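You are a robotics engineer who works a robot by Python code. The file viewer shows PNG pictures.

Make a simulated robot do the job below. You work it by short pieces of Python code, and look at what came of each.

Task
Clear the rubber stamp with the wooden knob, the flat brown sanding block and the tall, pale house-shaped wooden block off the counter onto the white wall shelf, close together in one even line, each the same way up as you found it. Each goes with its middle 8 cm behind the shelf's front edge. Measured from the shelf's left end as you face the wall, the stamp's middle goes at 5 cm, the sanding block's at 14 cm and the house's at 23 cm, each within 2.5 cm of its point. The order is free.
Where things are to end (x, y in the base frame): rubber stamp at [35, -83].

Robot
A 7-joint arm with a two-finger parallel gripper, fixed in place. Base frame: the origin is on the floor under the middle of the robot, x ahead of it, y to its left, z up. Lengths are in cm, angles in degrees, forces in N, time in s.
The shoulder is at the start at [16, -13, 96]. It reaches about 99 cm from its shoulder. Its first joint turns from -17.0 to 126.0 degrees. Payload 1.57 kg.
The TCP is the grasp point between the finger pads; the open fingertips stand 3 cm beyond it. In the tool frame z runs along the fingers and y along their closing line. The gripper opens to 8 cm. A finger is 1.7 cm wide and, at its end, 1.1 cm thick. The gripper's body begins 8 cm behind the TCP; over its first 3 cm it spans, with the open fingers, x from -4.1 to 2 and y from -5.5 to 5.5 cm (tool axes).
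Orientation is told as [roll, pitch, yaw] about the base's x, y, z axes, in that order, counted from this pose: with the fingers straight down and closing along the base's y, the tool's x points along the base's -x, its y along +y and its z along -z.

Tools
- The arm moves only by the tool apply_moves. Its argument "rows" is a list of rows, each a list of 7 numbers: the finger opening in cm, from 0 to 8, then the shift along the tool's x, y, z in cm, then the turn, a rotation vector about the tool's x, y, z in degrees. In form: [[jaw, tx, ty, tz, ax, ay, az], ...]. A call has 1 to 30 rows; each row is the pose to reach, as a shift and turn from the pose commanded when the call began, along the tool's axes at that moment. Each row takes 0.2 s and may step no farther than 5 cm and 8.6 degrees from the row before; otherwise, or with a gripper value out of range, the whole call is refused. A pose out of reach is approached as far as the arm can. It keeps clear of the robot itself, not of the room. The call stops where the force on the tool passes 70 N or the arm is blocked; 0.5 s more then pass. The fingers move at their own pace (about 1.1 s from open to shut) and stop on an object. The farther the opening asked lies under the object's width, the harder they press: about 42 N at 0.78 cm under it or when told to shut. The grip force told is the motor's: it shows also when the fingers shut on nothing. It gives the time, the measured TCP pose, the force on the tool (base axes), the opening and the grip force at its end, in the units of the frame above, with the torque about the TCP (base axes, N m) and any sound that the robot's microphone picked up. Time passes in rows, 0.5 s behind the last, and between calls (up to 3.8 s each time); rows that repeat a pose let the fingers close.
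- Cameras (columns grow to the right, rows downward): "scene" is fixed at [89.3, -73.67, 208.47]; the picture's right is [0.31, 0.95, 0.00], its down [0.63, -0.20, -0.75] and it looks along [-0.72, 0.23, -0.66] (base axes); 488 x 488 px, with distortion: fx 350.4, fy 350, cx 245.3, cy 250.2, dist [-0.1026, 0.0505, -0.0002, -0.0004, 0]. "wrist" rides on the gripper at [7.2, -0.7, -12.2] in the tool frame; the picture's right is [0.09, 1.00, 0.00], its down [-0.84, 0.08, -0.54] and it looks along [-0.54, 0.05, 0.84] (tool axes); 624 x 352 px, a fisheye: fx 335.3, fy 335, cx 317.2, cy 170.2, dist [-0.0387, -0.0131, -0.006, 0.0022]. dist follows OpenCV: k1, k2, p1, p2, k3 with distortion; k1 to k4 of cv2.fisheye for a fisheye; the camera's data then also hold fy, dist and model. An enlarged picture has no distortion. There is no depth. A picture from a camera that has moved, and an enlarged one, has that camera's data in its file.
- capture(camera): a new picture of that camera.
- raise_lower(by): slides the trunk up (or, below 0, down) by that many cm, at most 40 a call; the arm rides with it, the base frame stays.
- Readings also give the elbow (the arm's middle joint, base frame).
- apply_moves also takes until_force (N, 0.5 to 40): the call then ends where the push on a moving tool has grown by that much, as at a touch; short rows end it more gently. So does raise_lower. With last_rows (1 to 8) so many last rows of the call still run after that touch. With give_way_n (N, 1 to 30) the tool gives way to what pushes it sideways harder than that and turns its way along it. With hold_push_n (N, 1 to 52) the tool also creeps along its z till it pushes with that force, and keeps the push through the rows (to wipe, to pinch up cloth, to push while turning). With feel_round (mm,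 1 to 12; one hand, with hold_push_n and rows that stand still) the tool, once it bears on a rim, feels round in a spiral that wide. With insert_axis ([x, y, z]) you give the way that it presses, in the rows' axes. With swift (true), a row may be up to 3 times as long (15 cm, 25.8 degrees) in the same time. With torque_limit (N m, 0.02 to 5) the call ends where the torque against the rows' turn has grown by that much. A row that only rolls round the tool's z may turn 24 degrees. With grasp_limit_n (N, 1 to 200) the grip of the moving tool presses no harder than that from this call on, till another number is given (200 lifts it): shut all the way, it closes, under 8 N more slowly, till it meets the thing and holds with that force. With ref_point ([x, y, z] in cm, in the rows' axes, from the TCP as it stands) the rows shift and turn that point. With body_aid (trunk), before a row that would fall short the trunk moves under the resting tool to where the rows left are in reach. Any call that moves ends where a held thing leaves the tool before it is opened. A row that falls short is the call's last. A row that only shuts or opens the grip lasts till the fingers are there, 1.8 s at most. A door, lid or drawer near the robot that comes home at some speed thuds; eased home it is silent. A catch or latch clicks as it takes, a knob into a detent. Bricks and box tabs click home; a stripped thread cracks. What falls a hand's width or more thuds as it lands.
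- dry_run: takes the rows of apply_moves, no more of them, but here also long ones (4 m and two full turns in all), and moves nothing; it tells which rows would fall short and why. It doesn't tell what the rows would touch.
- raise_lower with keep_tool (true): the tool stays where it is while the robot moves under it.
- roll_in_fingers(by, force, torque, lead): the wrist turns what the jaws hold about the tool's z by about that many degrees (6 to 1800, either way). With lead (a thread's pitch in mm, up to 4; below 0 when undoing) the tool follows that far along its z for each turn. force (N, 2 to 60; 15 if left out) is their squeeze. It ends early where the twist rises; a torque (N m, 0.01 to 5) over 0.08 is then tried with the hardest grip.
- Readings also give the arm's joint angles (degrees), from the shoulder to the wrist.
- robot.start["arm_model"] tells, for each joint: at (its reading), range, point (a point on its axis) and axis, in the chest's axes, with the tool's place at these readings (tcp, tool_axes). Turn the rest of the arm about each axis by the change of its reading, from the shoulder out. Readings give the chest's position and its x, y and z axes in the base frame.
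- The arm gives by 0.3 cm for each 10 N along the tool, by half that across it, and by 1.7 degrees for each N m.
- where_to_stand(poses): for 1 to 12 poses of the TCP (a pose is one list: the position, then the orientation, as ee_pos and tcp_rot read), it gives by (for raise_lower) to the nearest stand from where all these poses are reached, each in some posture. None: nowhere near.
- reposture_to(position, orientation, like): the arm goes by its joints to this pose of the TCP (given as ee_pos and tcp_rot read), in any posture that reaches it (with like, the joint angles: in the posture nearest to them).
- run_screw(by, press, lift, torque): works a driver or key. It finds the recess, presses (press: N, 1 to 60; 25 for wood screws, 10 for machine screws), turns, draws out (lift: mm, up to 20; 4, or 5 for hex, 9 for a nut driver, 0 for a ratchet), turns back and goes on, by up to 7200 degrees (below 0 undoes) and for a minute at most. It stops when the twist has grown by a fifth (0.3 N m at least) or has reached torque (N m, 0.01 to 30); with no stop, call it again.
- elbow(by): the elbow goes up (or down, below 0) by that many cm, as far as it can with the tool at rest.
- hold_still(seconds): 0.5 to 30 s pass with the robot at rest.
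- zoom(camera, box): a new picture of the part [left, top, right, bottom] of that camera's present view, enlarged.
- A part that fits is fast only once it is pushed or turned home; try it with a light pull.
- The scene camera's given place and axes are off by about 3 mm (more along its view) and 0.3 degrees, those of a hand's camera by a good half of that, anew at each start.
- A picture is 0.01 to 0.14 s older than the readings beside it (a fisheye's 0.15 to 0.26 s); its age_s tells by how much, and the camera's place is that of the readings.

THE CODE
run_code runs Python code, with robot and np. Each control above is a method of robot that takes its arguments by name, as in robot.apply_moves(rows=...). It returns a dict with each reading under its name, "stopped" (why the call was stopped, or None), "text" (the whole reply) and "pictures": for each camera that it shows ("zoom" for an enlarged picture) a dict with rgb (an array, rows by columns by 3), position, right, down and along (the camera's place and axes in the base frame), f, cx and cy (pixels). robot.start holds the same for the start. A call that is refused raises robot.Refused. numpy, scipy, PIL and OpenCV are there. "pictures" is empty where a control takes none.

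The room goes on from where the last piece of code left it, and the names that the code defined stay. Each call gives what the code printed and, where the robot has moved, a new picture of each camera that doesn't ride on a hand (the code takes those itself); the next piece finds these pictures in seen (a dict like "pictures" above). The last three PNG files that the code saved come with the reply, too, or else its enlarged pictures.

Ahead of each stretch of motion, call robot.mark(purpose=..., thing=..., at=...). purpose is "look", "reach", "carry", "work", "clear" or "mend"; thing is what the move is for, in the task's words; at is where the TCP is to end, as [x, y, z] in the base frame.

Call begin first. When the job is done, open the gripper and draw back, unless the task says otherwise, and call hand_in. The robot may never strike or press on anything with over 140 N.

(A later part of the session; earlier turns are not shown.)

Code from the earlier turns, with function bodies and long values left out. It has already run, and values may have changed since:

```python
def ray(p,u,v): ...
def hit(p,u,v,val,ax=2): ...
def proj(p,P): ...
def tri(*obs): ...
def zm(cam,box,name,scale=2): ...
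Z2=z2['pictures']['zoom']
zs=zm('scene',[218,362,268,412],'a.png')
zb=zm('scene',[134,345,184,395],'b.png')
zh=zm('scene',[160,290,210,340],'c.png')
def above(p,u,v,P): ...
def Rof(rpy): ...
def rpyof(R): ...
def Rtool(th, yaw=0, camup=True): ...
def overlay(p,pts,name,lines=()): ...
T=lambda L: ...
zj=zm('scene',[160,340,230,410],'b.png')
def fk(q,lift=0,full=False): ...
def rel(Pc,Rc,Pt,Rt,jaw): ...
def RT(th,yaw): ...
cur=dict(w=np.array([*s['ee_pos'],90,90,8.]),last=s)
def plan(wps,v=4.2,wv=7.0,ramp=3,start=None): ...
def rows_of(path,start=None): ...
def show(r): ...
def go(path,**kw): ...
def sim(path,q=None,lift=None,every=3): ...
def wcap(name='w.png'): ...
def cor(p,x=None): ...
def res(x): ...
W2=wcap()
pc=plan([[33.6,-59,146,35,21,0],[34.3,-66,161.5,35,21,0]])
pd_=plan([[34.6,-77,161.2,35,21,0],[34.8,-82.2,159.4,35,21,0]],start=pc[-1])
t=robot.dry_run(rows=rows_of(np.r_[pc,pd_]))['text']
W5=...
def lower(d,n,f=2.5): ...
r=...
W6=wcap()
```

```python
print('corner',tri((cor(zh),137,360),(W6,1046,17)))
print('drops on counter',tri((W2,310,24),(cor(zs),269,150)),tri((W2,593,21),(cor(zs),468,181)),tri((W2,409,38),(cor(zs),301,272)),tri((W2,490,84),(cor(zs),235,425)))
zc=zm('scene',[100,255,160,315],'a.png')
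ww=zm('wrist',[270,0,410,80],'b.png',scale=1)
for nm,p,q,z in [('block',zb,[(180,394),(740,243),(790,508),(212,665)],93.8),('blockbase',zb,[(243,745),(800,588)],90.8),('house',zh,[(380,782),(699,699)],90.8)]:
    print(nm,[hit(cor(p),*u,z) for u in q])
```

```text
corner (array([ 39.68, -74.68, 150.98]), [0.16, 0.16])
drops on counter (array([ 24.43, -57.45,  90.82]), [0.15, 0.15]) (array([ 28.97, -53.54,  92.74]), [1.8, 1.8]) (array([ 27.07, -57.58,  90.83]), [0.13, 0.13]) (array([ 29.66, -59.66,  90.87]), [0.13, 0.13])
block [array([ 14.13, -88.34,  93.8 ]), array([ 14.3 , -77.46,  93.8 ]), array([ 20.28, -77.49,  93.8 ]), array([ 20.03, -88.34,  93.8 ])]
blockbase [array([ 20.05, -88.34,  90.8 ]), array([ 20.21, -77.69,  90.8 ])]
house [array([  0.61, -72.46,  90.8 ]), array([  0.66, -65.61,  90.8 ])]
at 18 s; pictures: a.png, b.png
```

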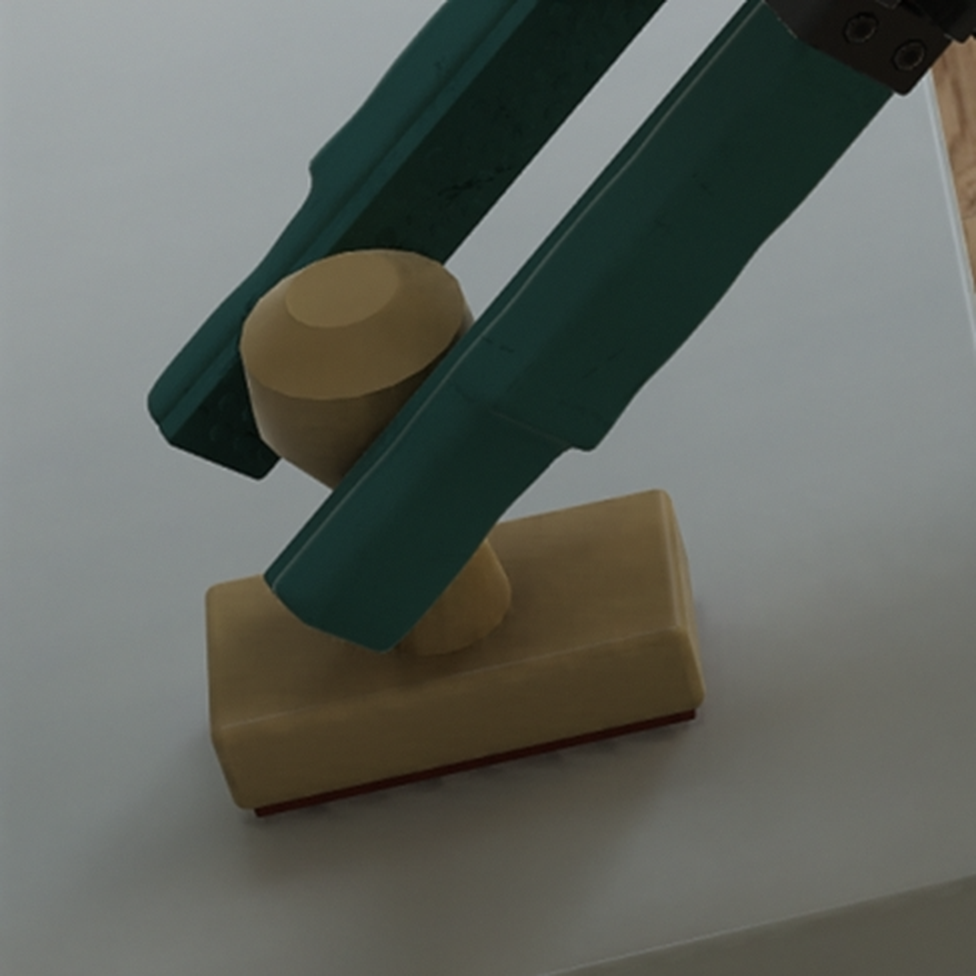

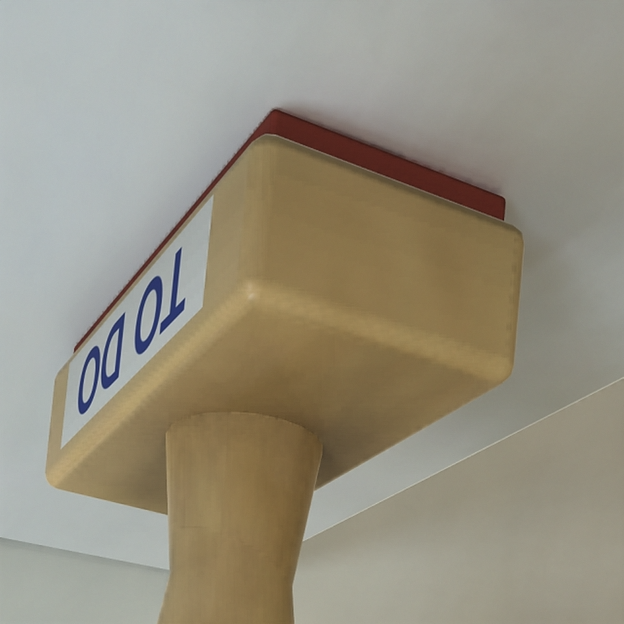

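```python
cur['w'][:3]=[34.45,-82.0,157.42]
g=cur['w'].copy(); g[5]=4.8
pe=plan([[32.3,-76.4,159.2,35,21,5],[28,-66,156,38,18,6.5],[21,-64,130,47,6,8],[17.8,-72,111,53,1,8],[17.15,-78,102.5,54,0,8]],start=g)
t=robot.dry_run(rows=rows_of(pe))['text'];print(len(pe),t); sim(pe)
if t.startswith('every'):
    robot.mark(purpose='clear',thing='rubber stamp',at=[28,-66,156])
    r=go([g])
    k=int(np.argmax(pe[:,1]>-67))+1
    pe1=plan([[32.3,-76.4,159.2,35,21,5],[28,-66,156.5,38,18,6.5]],ramp=2)
    r=go(pe1)
    robot.mark(purpose='reach',thing='sanding block',at=[17.15,-80,94.75])
    r=go(plan([[21,-64.5,130,47,6,8],[17.8,-72,111,53,1,8],[17.15,-78,102.5,54,0,8]],ramp=2.5))
    W7=wcap()
    overlay(W7,[],'w.png',[[(14.15,-88.4,93.85),(14.15,-77.6,93.85),(20.15,-77.6,93.85),(20.15,-88.4,93.85),(14.15,-88.4,93.85)]])
```

```text
21 every row is in reach
0 [ 34. -81. 158.  35.  21.] q [ 75.  22.  -4.  52.  11.  51. -11.] elb [ 21. -31. 157.] wr [ 28. -64. 171.] 0.01
3 [ 31. -72. 159.  36.  20.] q [ 75.   6.  -4.  73.  11.  47. -13.] elb [ 18. -21. 161.] wr [ 24. -55. 172.] 0.01
6 [ 26. -65. 151.  40.  15.] q [76. -6. -5. 96.  6. 40. -9.] elb [ 16. -13. 162.] wr [ 21. -48. 166.] 0.01
9 [ 23. -64. 139.  44.   9.] q [ 78.  -5.  -5. 113.   3.  26.  -4.] elb [ 16. -13. 162.] wr [ 20. -48. 155.] 0.01
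12 [ 20. -64. 127.  48.   5.] q [ 79.   2.  -6. 125.   2.  11.  -2.] elb [ 17. -19. 162.] wr [ 19. -49. 143.] 0.01
15 [ 18. -69. 115.  52.   2.] q [ 86.  19.  -2. 122.   5.   1.  -4.] elb [ 17. -30. 158.] wr [ 18. -56. 133.] 0.02
18 [ 17. -76. 105.  54.   0.] q [ 88.  37.  -1. 111.   5.  -4.  -4.] elb [ 17. -40. 151.] wr [ 17. -63. 123.] 0.01
20 [ 17. -78. 102.  54.   0.] q [ 88.  41.  -1. 107.   5.  -5.  -4.] elb [ 17. -43. 149.] wr [ 17. -65. 121.] 0.02
clock: 18.3
ee_pos: [34.48, -81.95, 157.28]
tcp_rot: [-0.1, -54.9, -69.0]
wrist_force: [-0.2, -0.8, 0.8]
mean force: [0.12, 0.05, 0.1]
ft_torque: [0.01, -0.01, 0.01]
width: 4.83
gripper_force: 0.0
joint angles: [74.7, 23.7, -4.4, 50.5, 11.4, 51.6, -11.2]
elbow: [20.89, -32.38, 156.54]
joints allow a turn about the tool's z of: [190.0, -170.0]
trunk travel left (down, up): [-79.0, 0.0]
chest position: [16.09, -0.03, 121.44]
chest axes: [[1.0, 0.0, -0.0003], [0.0, 1.0, 0.0004], [0.0003, -0.0004, 1.0]]
aim [ 34.45 -82.   157.42  35.    21.     4.8 ] err [ 0.03  0.05 -0.14] [ 0.07  0.09 -0.08]
clock: 20.7
ee_pos: [28.0, -65.94, 156.26]
tcp_rot: [-0.2, -51.8, -71.6]
wrist_force: [-0.1, -0.4, 0.8]
ft_torque: [0.04, 0.03, -0.01]
width: 6.52
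gripper_force: 0.0
joint angles: [74.2, -3.2, -5.3, 86.1, 8.1, 45.8, -10.8]
elbow: [15.75, -14.77, 161.98]
joints allow a turn about the tool's z of: [180.0, -160.0]
trunk travel left (down, up): [-79.0, 0.0]
chest position: [16.08, 0.0, 121.44]
chest axes: [[1.0, 0.0, -0.0002], [0.0, 1.0, 0.0002], [0.0002, -0.0002, 1.0]]
aim [ 28.  -66.  156.5  38.   18.    6.5] err [ 0.    0.06 -0.24] [0.15 0.18 0.24]
clock: 25.2
ee_pos: [17.03, -77.95, 102.7]
tcp_rot: [0.1, -35.9, -90.1]
wrist_force: [0.6, 0.2, -0.2]
ft_torque: [-0.02, 0.0, -0.03]
width: 7.86
gripper_force: 0.1
joint angles: [89.0, 41.2, 0.2, 106.8, 10.9, -4.0, -9.9]
elbow: [16.73, -42.61, 149.13]
joints allow a turn about the tool's z of: [260.0, -300.0]
trunk travel left (down, up): [-79.0, 0.0]
chest position: [16.08, -0.04, 121.44]
chest axes: [[1.0, 0.0, -0.0002], [0.0, 1.0, 0.0005], [0.0002, -0.0005, 1.0]]
aim [ 17.15 -78.   102.5   54.     0.     8.  ] err [-0.12  0.05  0.2 ] [ 0.1  -0.08 -0.04]
at 25 s; pictures: scene, w.png
```

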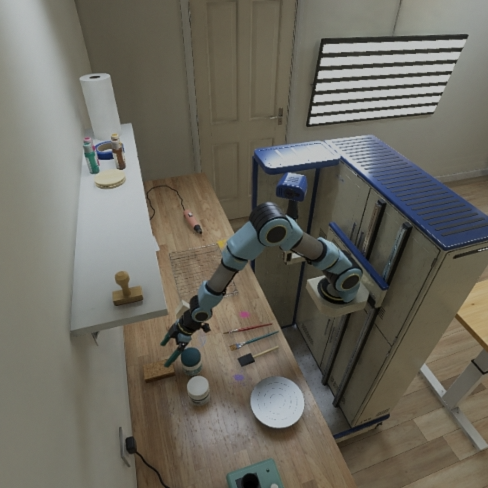

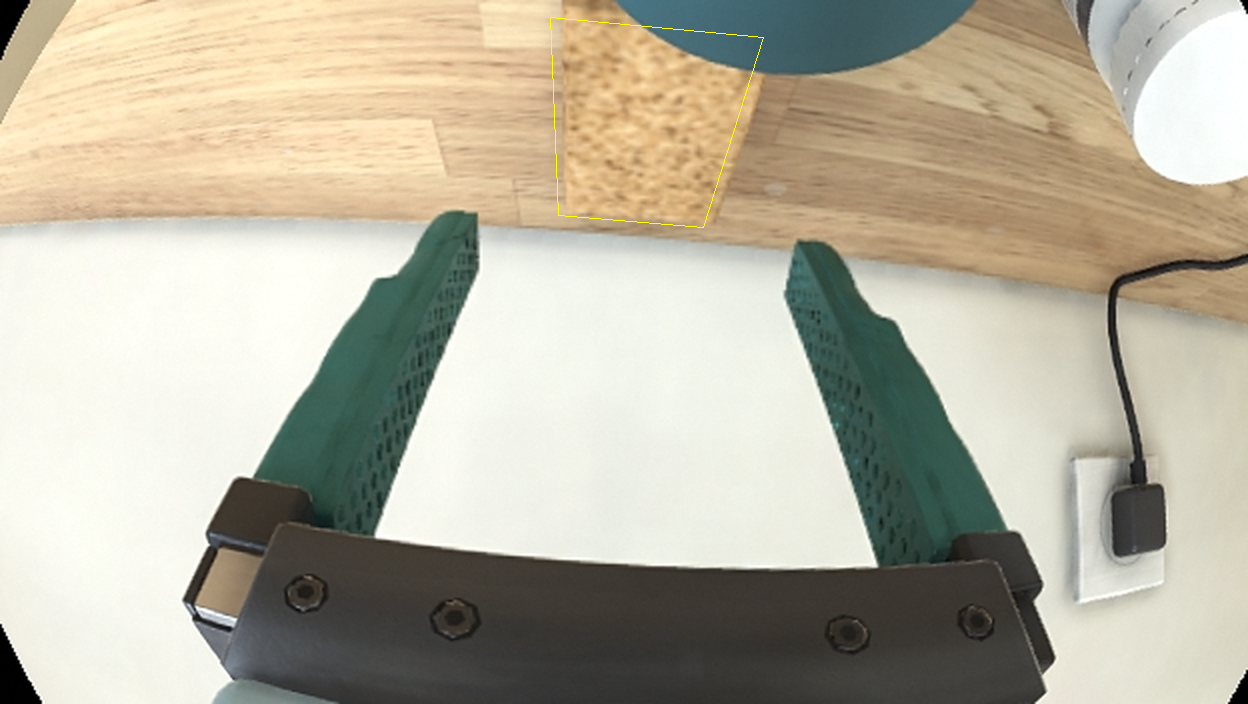

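```python
wb=zm('wrist',[230,0,500,120],'a.png',scale=2)
ang=np.linspace(0,2*np.pi,40)
jar=np.c_[18.35+3.6*np.cos(ang),-70.85+3.6*np.sin(ang),98.35+0*ang]
overlay(wb,[],'a.png',[[(14.15,-88.4,93.85),(14.15,-77.6,93.85),(20.15,-77.6,93.85),(20.15,-88.4,93.85),(14.15,-88.4,93.85)],jar])
zg=zm('scene',[140,300,230,390],'c.png')
r=cur['last'];P=np.array(r['ee_pos']);R=Rof(r['tcp_rot'])
print(proj(W7,T([(.85,3.93,3),(-.85,3.93,3),(.85,-3.93,3),(-.85,-3.93,3)])))
overlay(cor(zg),T([(7.2,-.7,-12.2),(.85,3.93,3),(-.85,3.93,3),(.85,-3.93,3),(-.85,-3.93,3)]),'c.png',[jar])
```

```text
[[795.17 242.34]
 [782.32 300.66]
 [480.82 215.73]
 [481.65 276.42]]
at 25 s; pictures: a.png, c.png
```

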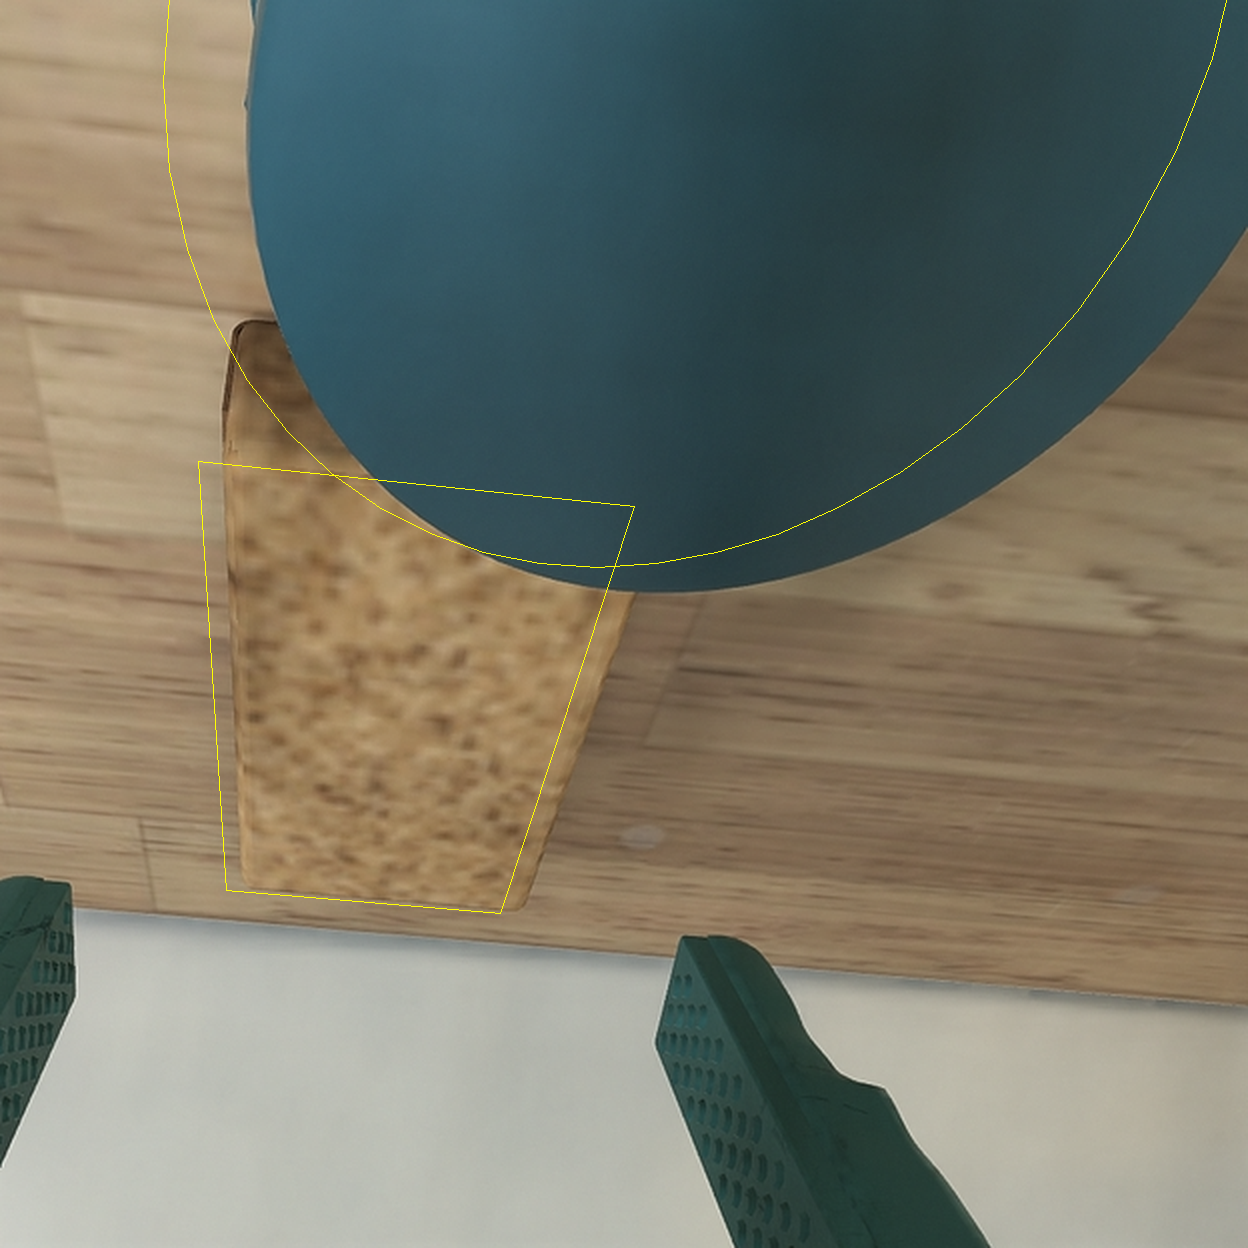

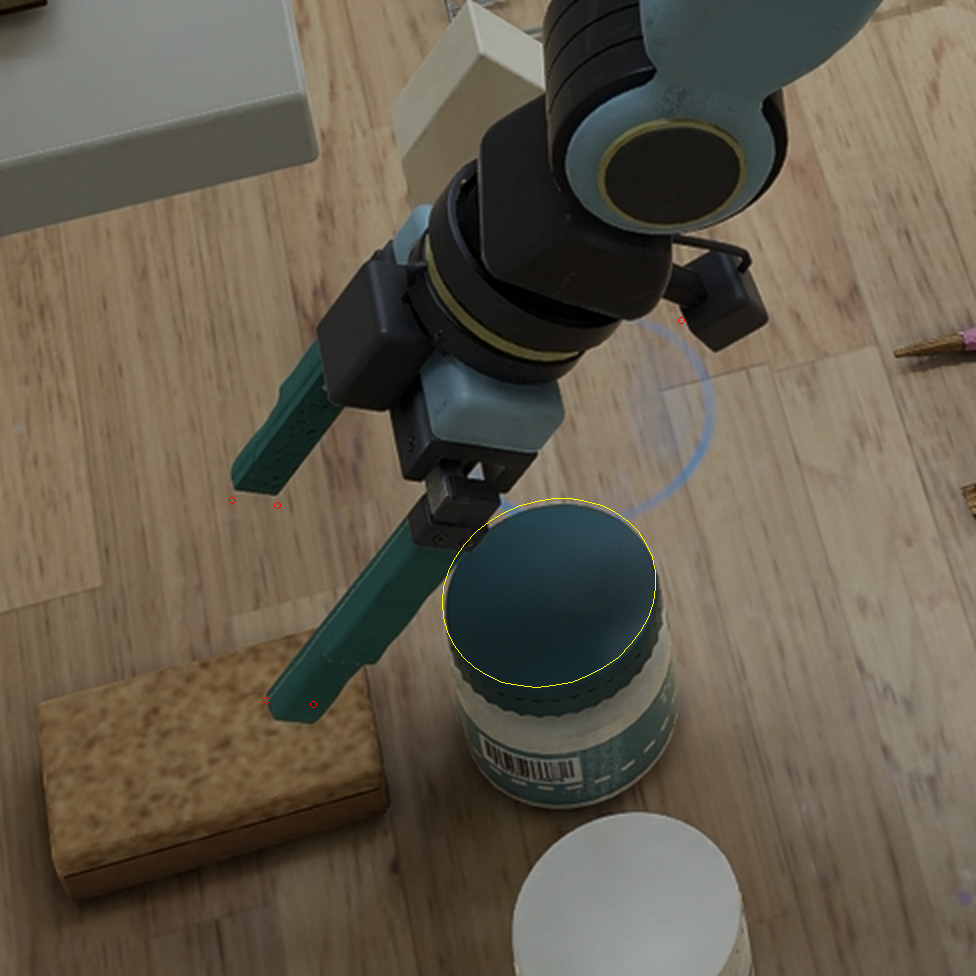

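```python
print([hit(wb,*q,93.7) for q in [(223,460),(243,880),(523,908),(634,595)]],hit(wb,235,320,90.9))
print([hit(wb,*q,98.35) for q in [(247,130),(670,592),(1247,228),(380,485)]])
pf=plan([[17.6,-79.2,98,54,0,8],[17.62,-79.9,94.6,54,0,8]],v=1.5,ramp=2)
t=robot.dry_run(rows=rows_of(pf))['text'];print(t)
if t.startswith('every'):
    r=go(pf,until_force=5); W8=wcap(); zg=zm('scene',[135,315,225,405],'c.png')
```

```text
[array([ 14.47, -77.66,  93.7 ]), array([ 14.51, -88.18,  93.7 ]), array([ 20.63, -88.35,  93.7 ]), array([ 20.61, -79.31,  93.7 ])] [ 14.37 -77.7   90.9 ]
[array([ 15.34, -70.81,  98.35]), array([ 19.6 , -74.65,  98.35]), array([ 22.75, -70.7 ,  98.35]), array([ 16.54, -73.71,  98.35])]
every row is in reach
clock: 28.9
ee_pos: [17.65, -79.92, 94.28]
tcp_rot: [0.1, -35.9, -90.1]
wrist_force: [-0.9, -0.3, 0.4]
ft_torque: [0.0, -0.02, -0.01]
width: 7.86
gripper_force: 0.2
joint angles: [89.1, 52.6, 1.2, 101.0, 10.3, -9.6, -9.3]
elbow: [16.75, -47.7, 142.65]
joints allow a turn about the tool's z of: [260.0, -300.0]
trunk travel left (down, up): [-79.0, 0.0]
chest position: [16.01, -0.12, 121.48]
chest axes: [[1.0, 0.0, -0.0002], [0.0, 1.0, 0.0006], [0.0002, -0.0006, 1.0]]
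aim [ 17.62 -79.9   94.6   54.     0.     8.  ] err [ 0.03 -0.02 -0.32] [ 0.1  -0.08 -0.04]
at 29 s; pictures: scene, w.png, c.png
```

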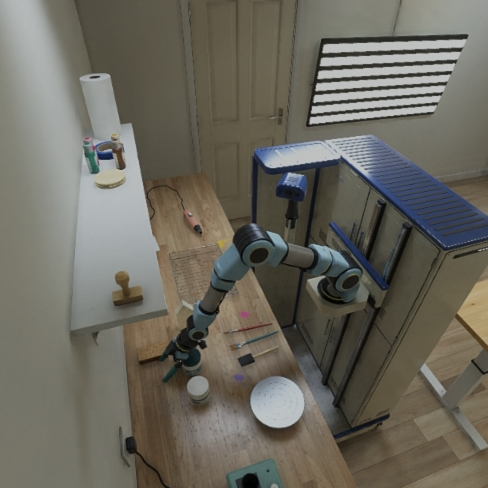

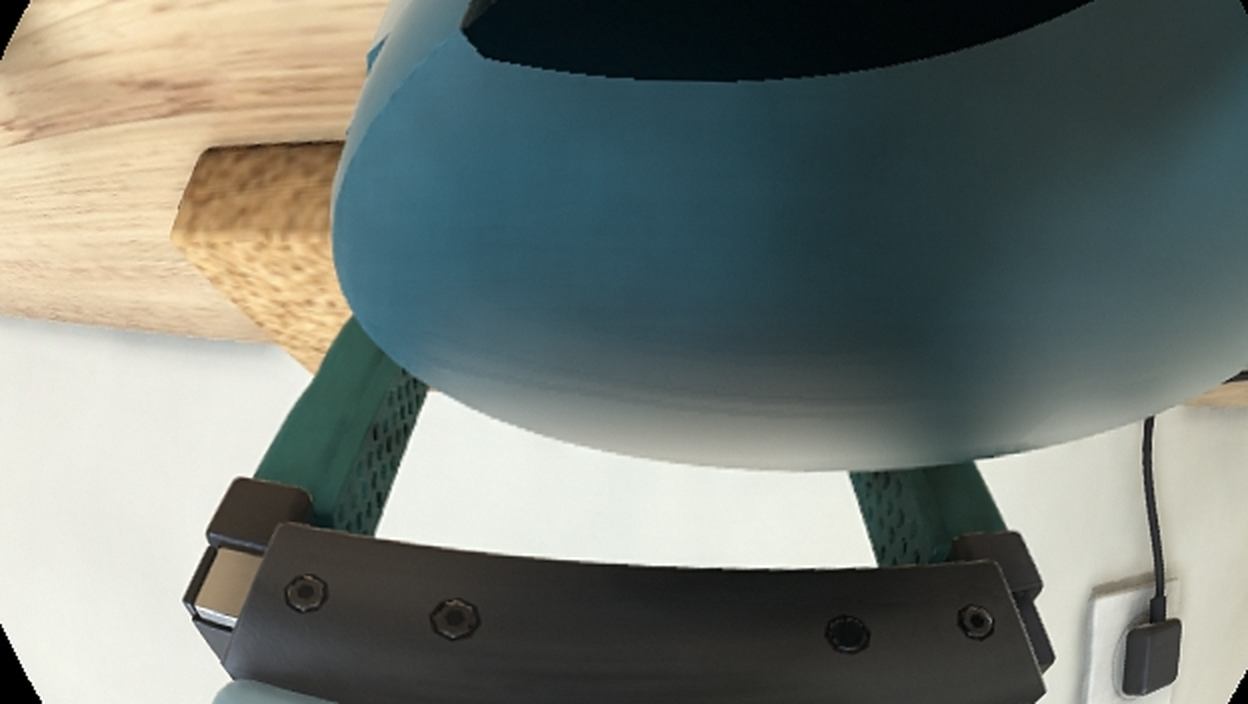

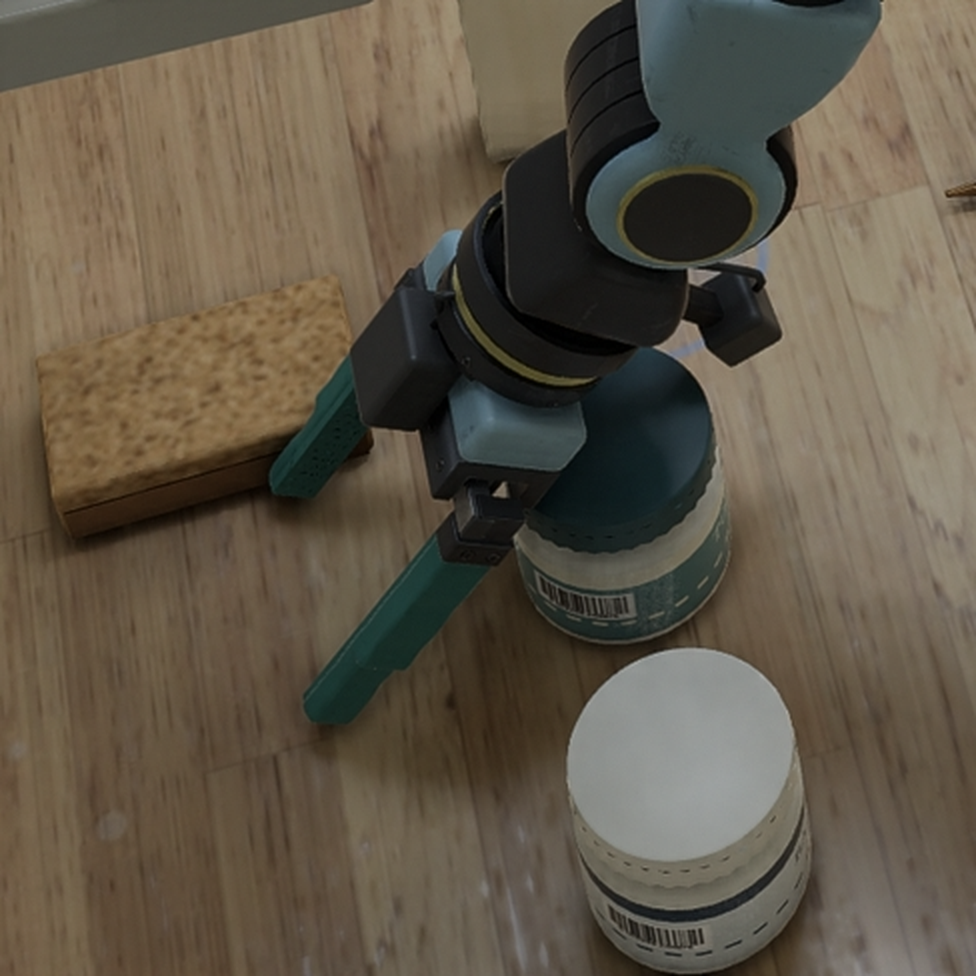

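```python
zb2=zm('scene',[128,328,178,378],'a.png')
wb2=zm('wrist',[60,50,220,210],'b.png',scale=2)
zall=zm('scene',[100,260,290,450],'c.png')
r=cur['last']
print([hit(cor(zg),*u,93.85) for u in [(36,357),(337,274),(55,497)]],[hit(cor(zg),*u,90.85) for u in [(73,540),(372,452)]])
print(hit(W8,206,148,90.85),hit(W8,172,238,93.8))
```

```text
[array([  6.04, -89.67,  93.85]), array([  5.96, -78.8 ,  93.85]), array([ 12.01, -89.54,  93.85])] [array([ 11.92, -89.51,  90.85]), array([ 11.77, -78.86,  90.85])]
[  6.36 -78.89  90.85] [  6.86 -78.4   93.8 ]
at 29 s; pictures: a.png, b.png, c.png
```

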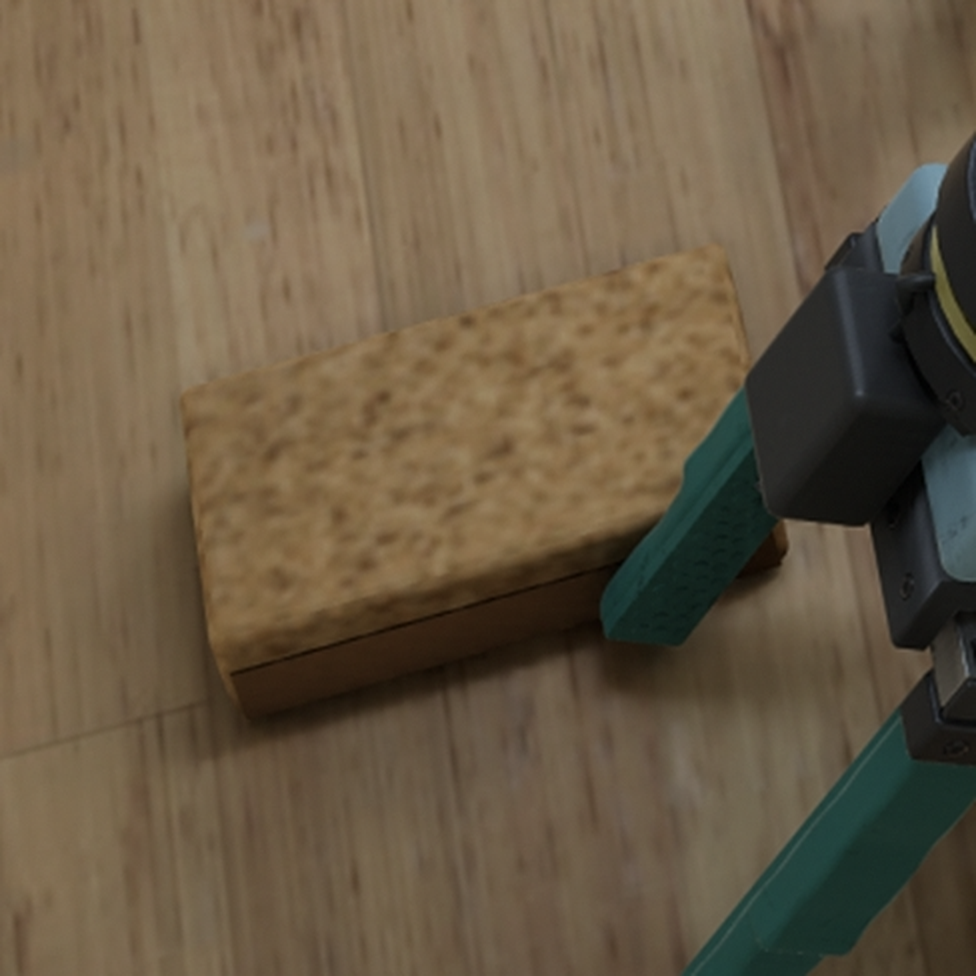

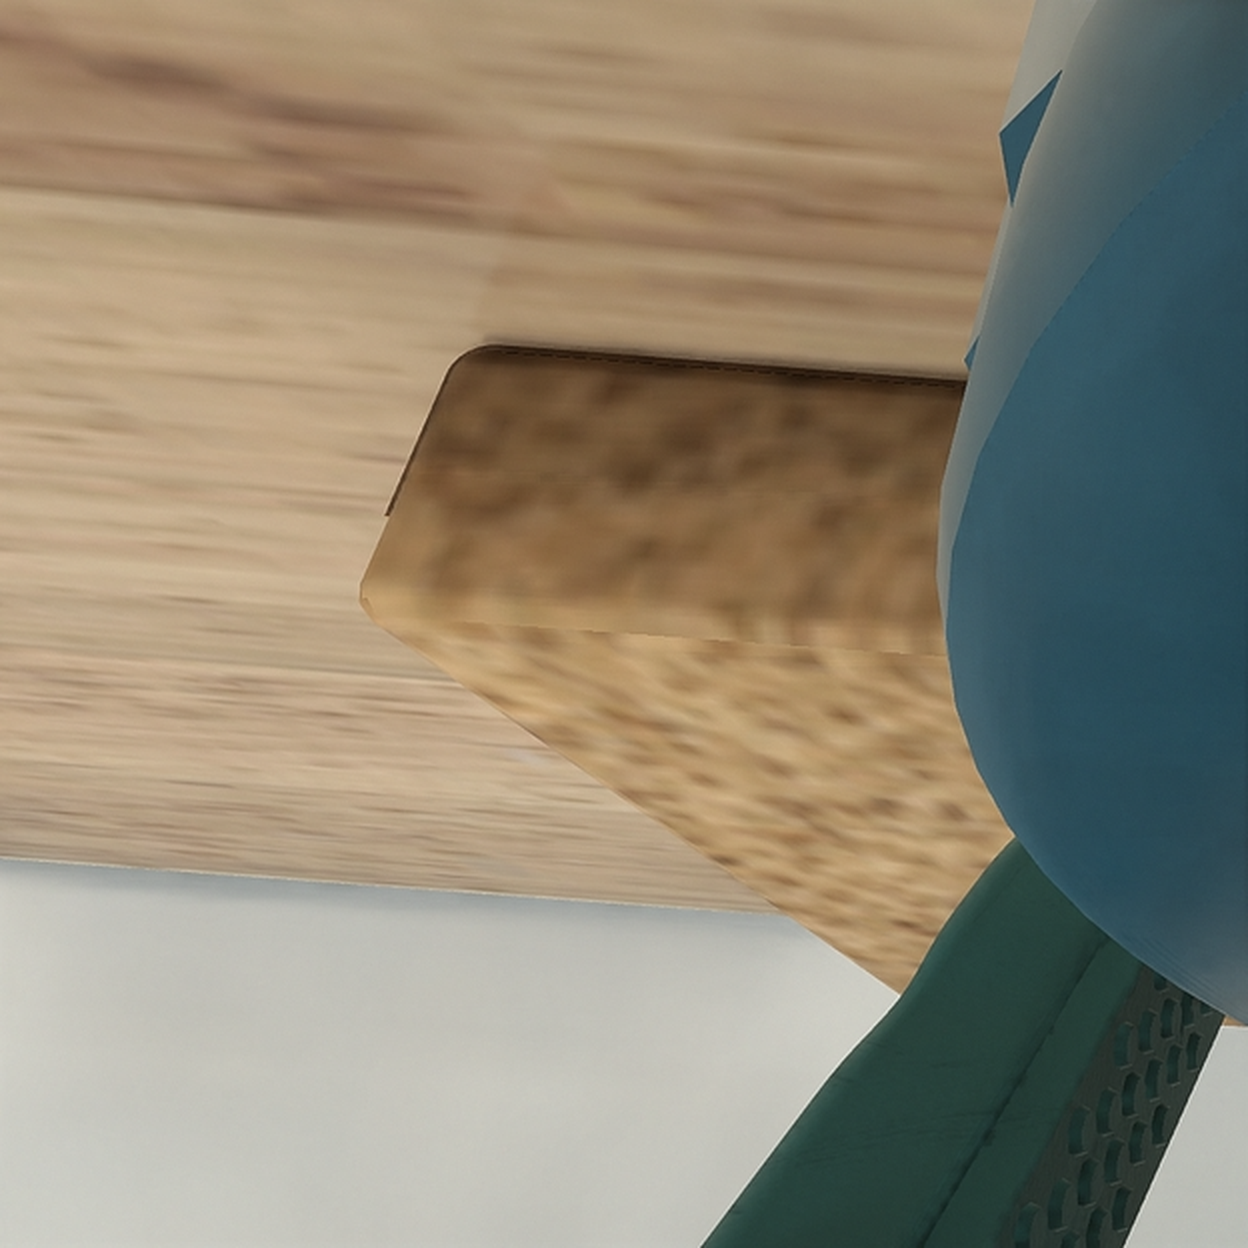

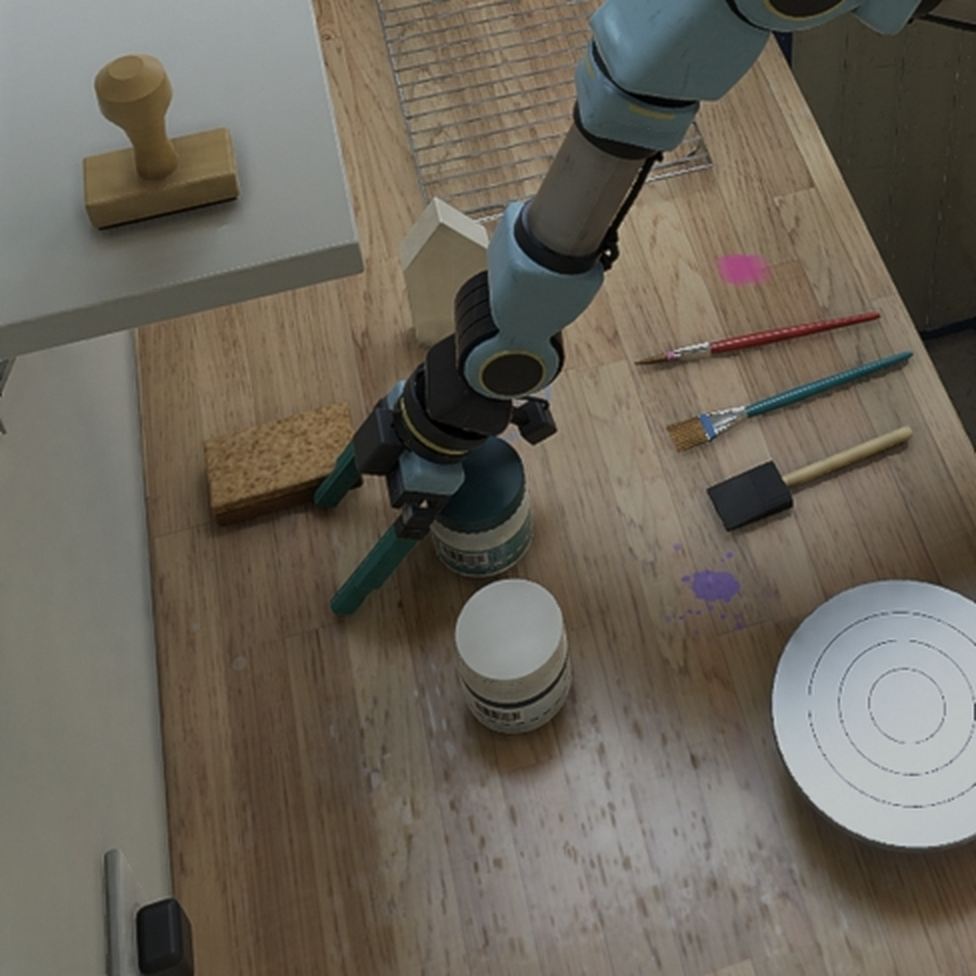

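```python
print('jar bottom then/now',hit(cor(zj),445,489,90.85),hit(cor(zg),614,644,90.85),'house ridge then/now',hit(cor(zh),441,190,105.5),hit(cor(zall),436,198,105.5))
pg=plan([[17.5,-79.9,98.6,54,0,8],[13.5,-80.4,100.0,50,0,8],[9.25,-81.4,99.0,46,0,8]],v=2.5,ramp=2)
t=robot.dry_run(rows=rows_of(pg))['text'];print(pg,t)
if t.startswith('every'):
    robot.mark(purpose='mend',thing='sanding block',at=[9.25,-82.7,94.4])
    r=go(pg); W9=wcap(); zg=zm('scene',[125,300,215,390],'c.png')
    overlay(W9,[],'w.png',[[(6.25,-89.65,93.85),(6.25,-78.8,93.85),(12.25,-78.8,93.85),(12.25,-89.65,93.85),(6.25,-89.65,93.85)]])
```

```text
jar bottom then/now [ 22.   -72.03  90.85] [ 21.94 -72.04  90.85] house ridge then/now [ -2.09 -68.86 105.5 ] [ -1.97 -68.83 105.5 ]
[[ 17.62 -79.9   95.44  54.     0.     8.  ]
 [ 17.57 -79.9   97.48  54.     0.     8.  ]
 [ 16.54 -80.    99.36  53.06   0.     8.  ]
 [ 14.24 -80.29  99.95  50.73   0.     8.  ]
 [ 11.89 -80.71  99.88  48.45   0.     8.  ]
 [  9.99 -81.19  99.35  46.67   0.     8.  ]
 [  9.25 -81.4   99.    46.     0.     8.  ]] every row is in reach
clock: 30.8
ee_pos: [9.29, -81.4, 98.79]
tcp_rot: [-0.2, -44.0, -90.0]
wrist_force: [0.7, 0.1, -0.6]
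ft_torque: [-0.02, 0.02, 0.01]
width: 7.86
gripper_force: 0.1
joint angles: [104.5, 49.6, 9.8, 103.1, 0.0, -15.8, -11.0]
elbow: [8.63, -45.19, 144.61]
joints allow a turn about the tool's z of: [240.0, -290.0]
trunk travel left (down, up): [-79.0, 0.0]
chest position: [16.01, -0.11, 121.48]
chest axes: [[1.0, 0.0, -0.0001], [0.0, 1.0, 0.0006], [0.0001, -0.0006, 1.0]]
aim [  9.25 -81.4   99.    46.     0.     8.  ] err [ 0.04  0.   -0.21] [ 0.    0.14 -0.14]
at 31 s; pictures: scene, c.png, w.png
```

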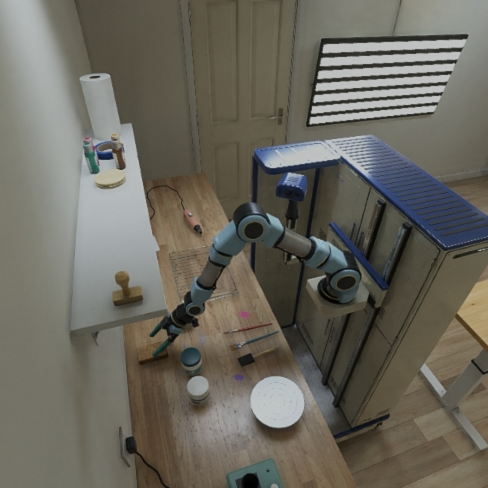

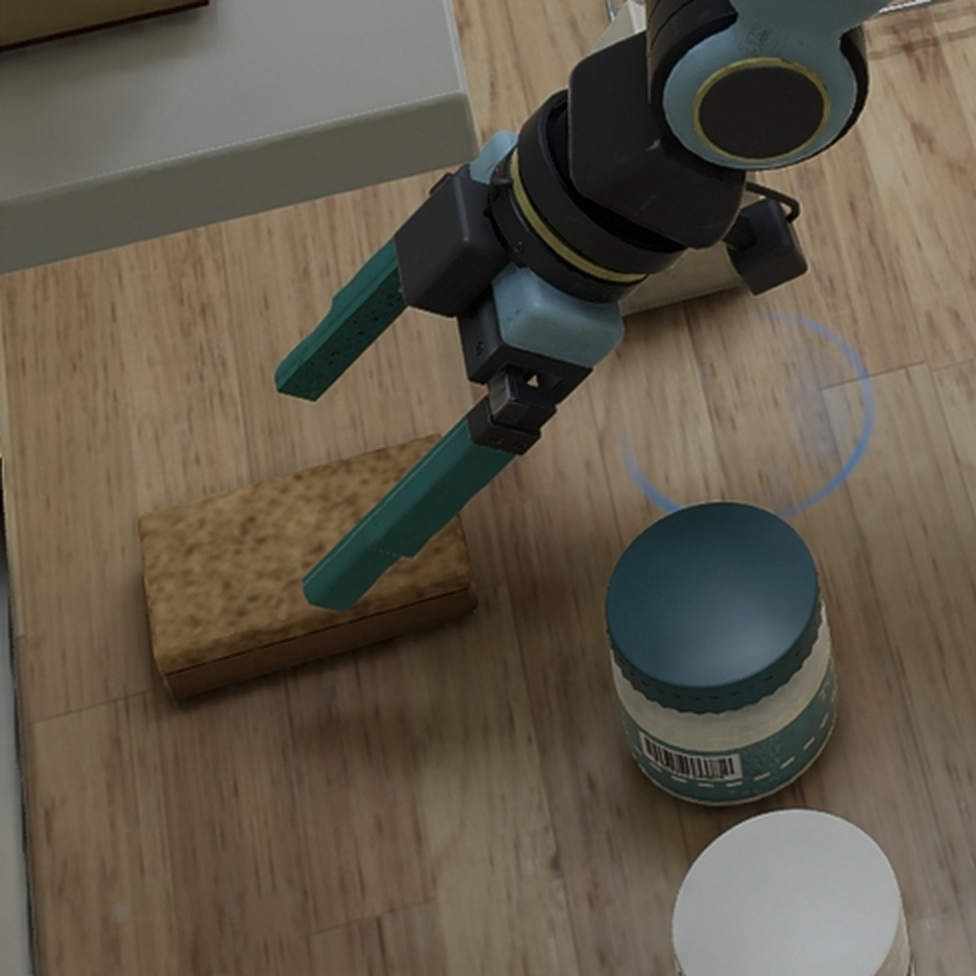

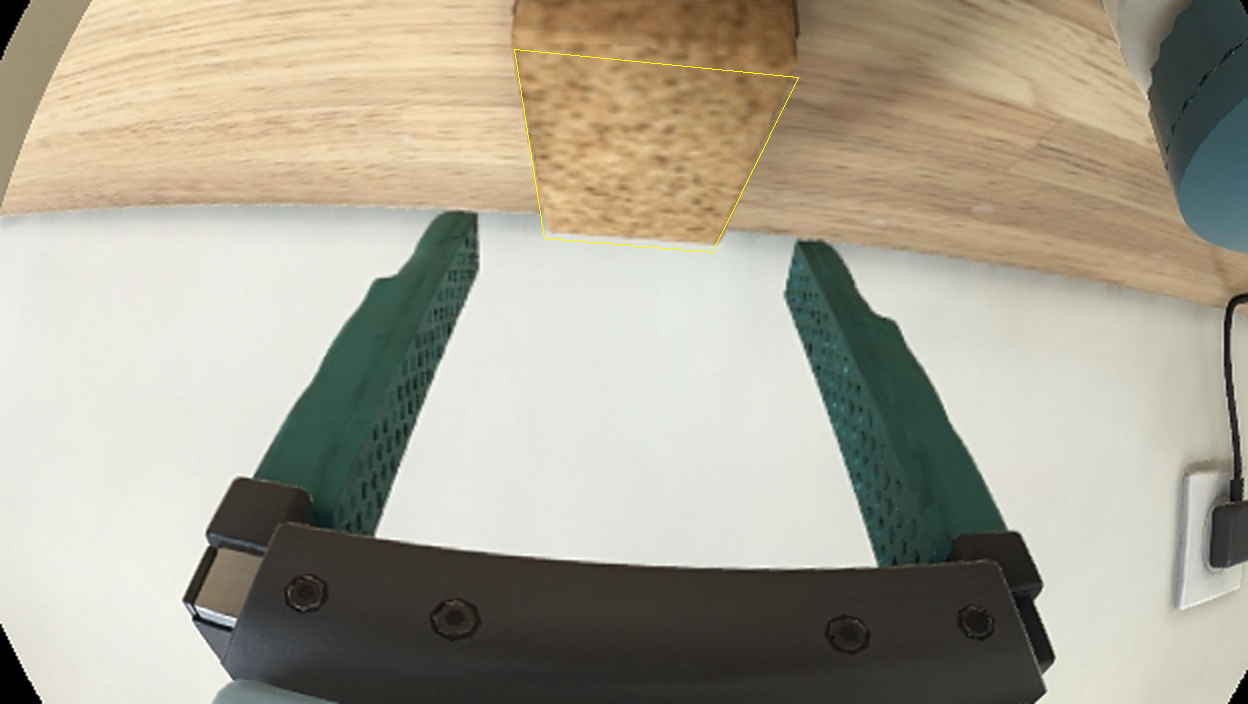

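```python
print([hit(W9,*u,93.7) for u in [(513,45),(798,70),(717,245),(544,233)]])
robot.mark(purpose='reach',thing='sanding block',at=[9.25,-82.7,94.4])
r=go(plan([[9.25,-82.7,94.5,45,0,8]],v=1.5,ramp=2),until_force=5); W10=wcap(); zg=zm('scene',[125,300,215,390],'c.png')
```

```text
[array([  6.18, -78.83,  93.7 ]), array([ 12.21, -78.72,  93.7 ]), array([ 12.32, -89.23,  93.7 ]), array([  6.23, -89.5 ,  93.7 ])]
clock: 33.0
ee_pos: [9.18, -82.62, 94.36]
tcp_rot: [0.0, -45.0, -90.2]
wrist_force: [0.1, -0.3, 0.2]
ft_torque: [0.02, 0.01, -0.02]
width: 7.86
gripper_force: 0.0
joint angles: [104.4, 56.1, 9.9, 99.2, -1.0, -19.3, -11.0]
elbow: [7.48, -47.5, 140.71]
joints allow a turn about the tool's z of: [230.0, -290.0]
trunk travel left (down, up): [-79.0, 0.0]
chest position: [16.0, -0.12, 121.48]
chest axes: [[1.0, 0.0, -0.0001], [0.0, 1.0, 0.0007], [0.0001, -0.0007, 1.0]]
aim [  9.25 -82.7   94.5   45.     0.     8.  ] err [-0.07  0.08 -0.14] [ 0.   0.  -0.2]
at 33 s; pictures: scene, w.png, c.png
```

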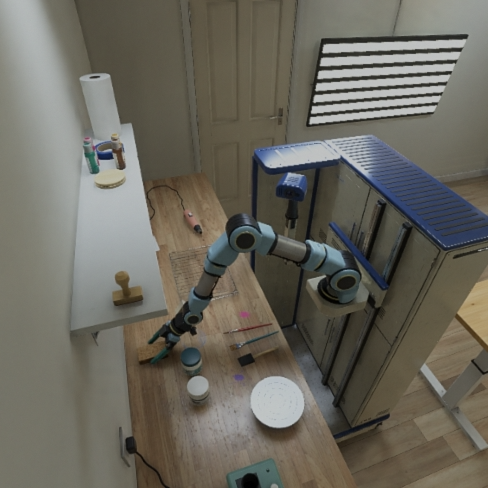

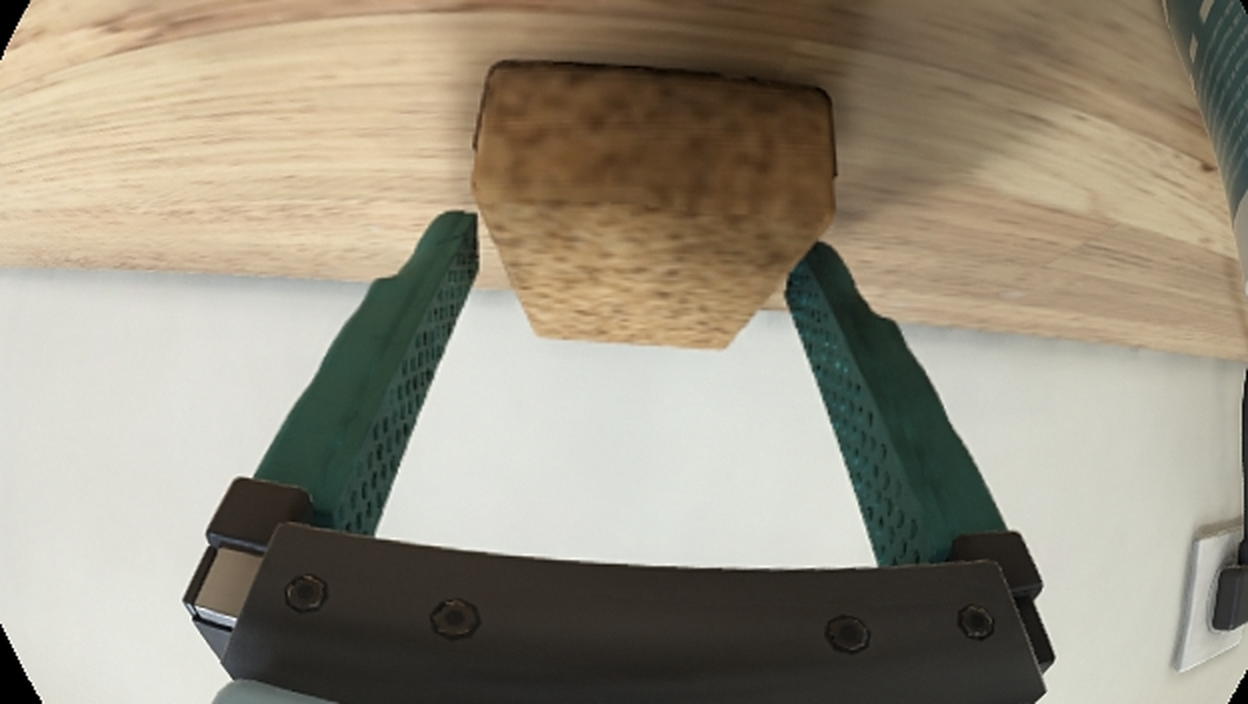

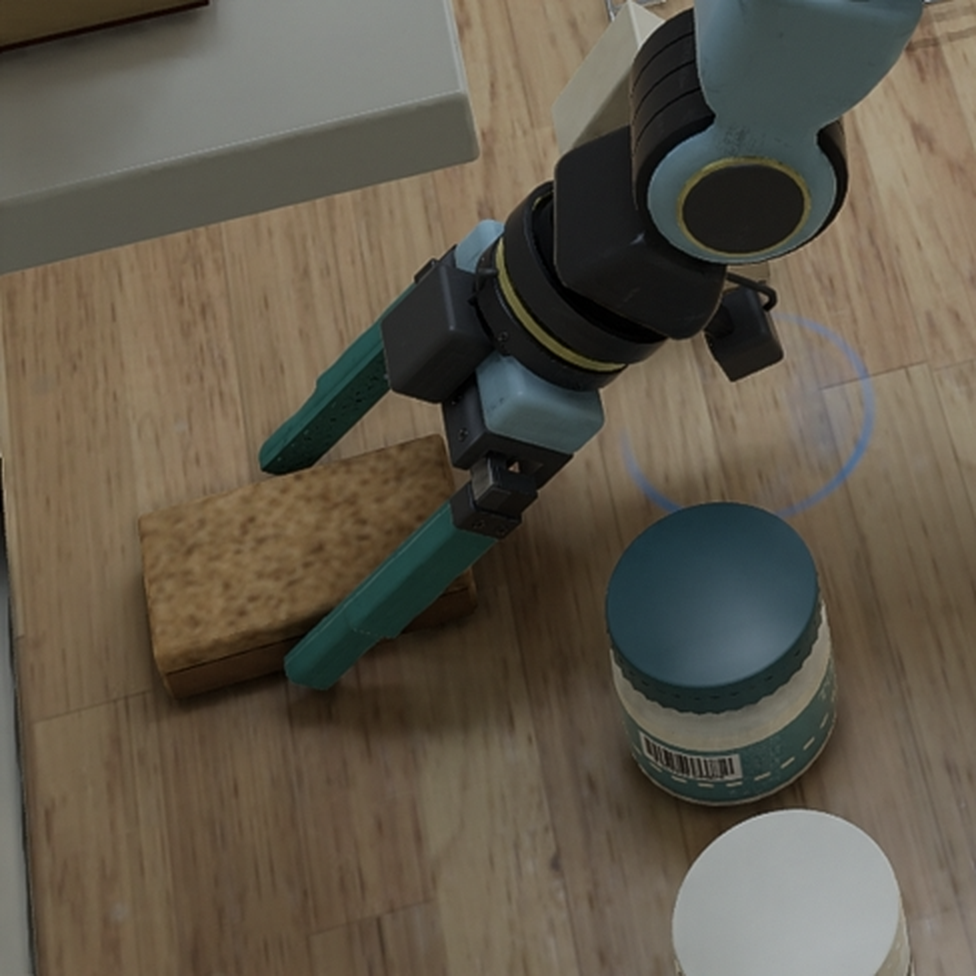

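```python
g=cur['w'].copy(); g[5]=0
r=go([g],grasp_limit_n=30); gb=np.array(r['ee_pos']); W11=wcap()
ph=plan([[9.4,-81,102,45,0,0],[12,-70,120,45,0,0],[19,-63.5,144,45,0,0],[23,-64.5,157,45,0,0],[25.3,-73,158.2,45,0,0],[25.75,-81.2,155.6,45,0,0]])
print(len(ph),ph[:,:3],robot.dry_run(rows=rows_of(ph))['text'])
```

```text
clock: 34.1
ee_pos: [9.22, -82.64, 94.38]
tcp_rot: [0.0, -44.8, -90.2]
wrist_force: [0.5, 0.0, -0.6]
mean force: [-0.12, -0.14, 0.07]
ft_torque: [0.03, 0.01, 0.03]
width: 6.1
gripper_force: 27.4
joint angles: [104.3, 56.1, 9.8, 99.1, -0.9, -19.1, -11.0]
elbow: [8.33, -47.63, 140.81]
joints allow a turn about the tool's z of: [230.0, -290.0]
trunk travel left (down, up): [-79.0, 0.0]
chest position: [16.01, -0.12, 121.48]
chest axes: [[1.0, 0.0, -0.0001], [0.0, 1.0, 0.0006], [0.0001, -0.0006, 1.0]]
aim [  9.25 -82.7   94.5   45.     0.     0.  ] err [-0.03  0.06 -0.12] [ 0.2 -0.  -0.2]
24 [[  9.25 -82.56  95.43]
 [  9.28 -82.14  97.68]
 [  9.37 -81.24 101.21]
 [  9.57 -79.74 104.95]
 [  9.93 -77.62 108.37]
 [ 10.42 -75.24 111.6 ]
 [ 11.01 -72.88 114.83]
 [ 11.66 -70.8  118.23]
 [ 12.39 -69.26 121.9 ]
 [ 13.29 -67.84 125.57]
 [ 14.33 -66.49 129.24]
 [ 15.48 -65.31 132.93]
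 [ 16.68 -64.35 136.67]
 [ 17.91 -63.71 140.47]
 [ 19.1  -63.5  144.32]
 [ 20.13 -63.58 148.23]
 [ 21.13 -63.78 152.14]
 [ 22.36 -64.2  155.97]
 [ 24.1  -66.9  157.71]
 [ 25.   -70.81 158.12]
 [ 25.46 -74.82 158.04]
 [ 25.68 -78.29 157.01]
 [ 25.74 -80.37 156.04]
 [ 25.75 -81.2  155.6 ]] every row is in reach
at 34 s; pictures: scene, w.png
```

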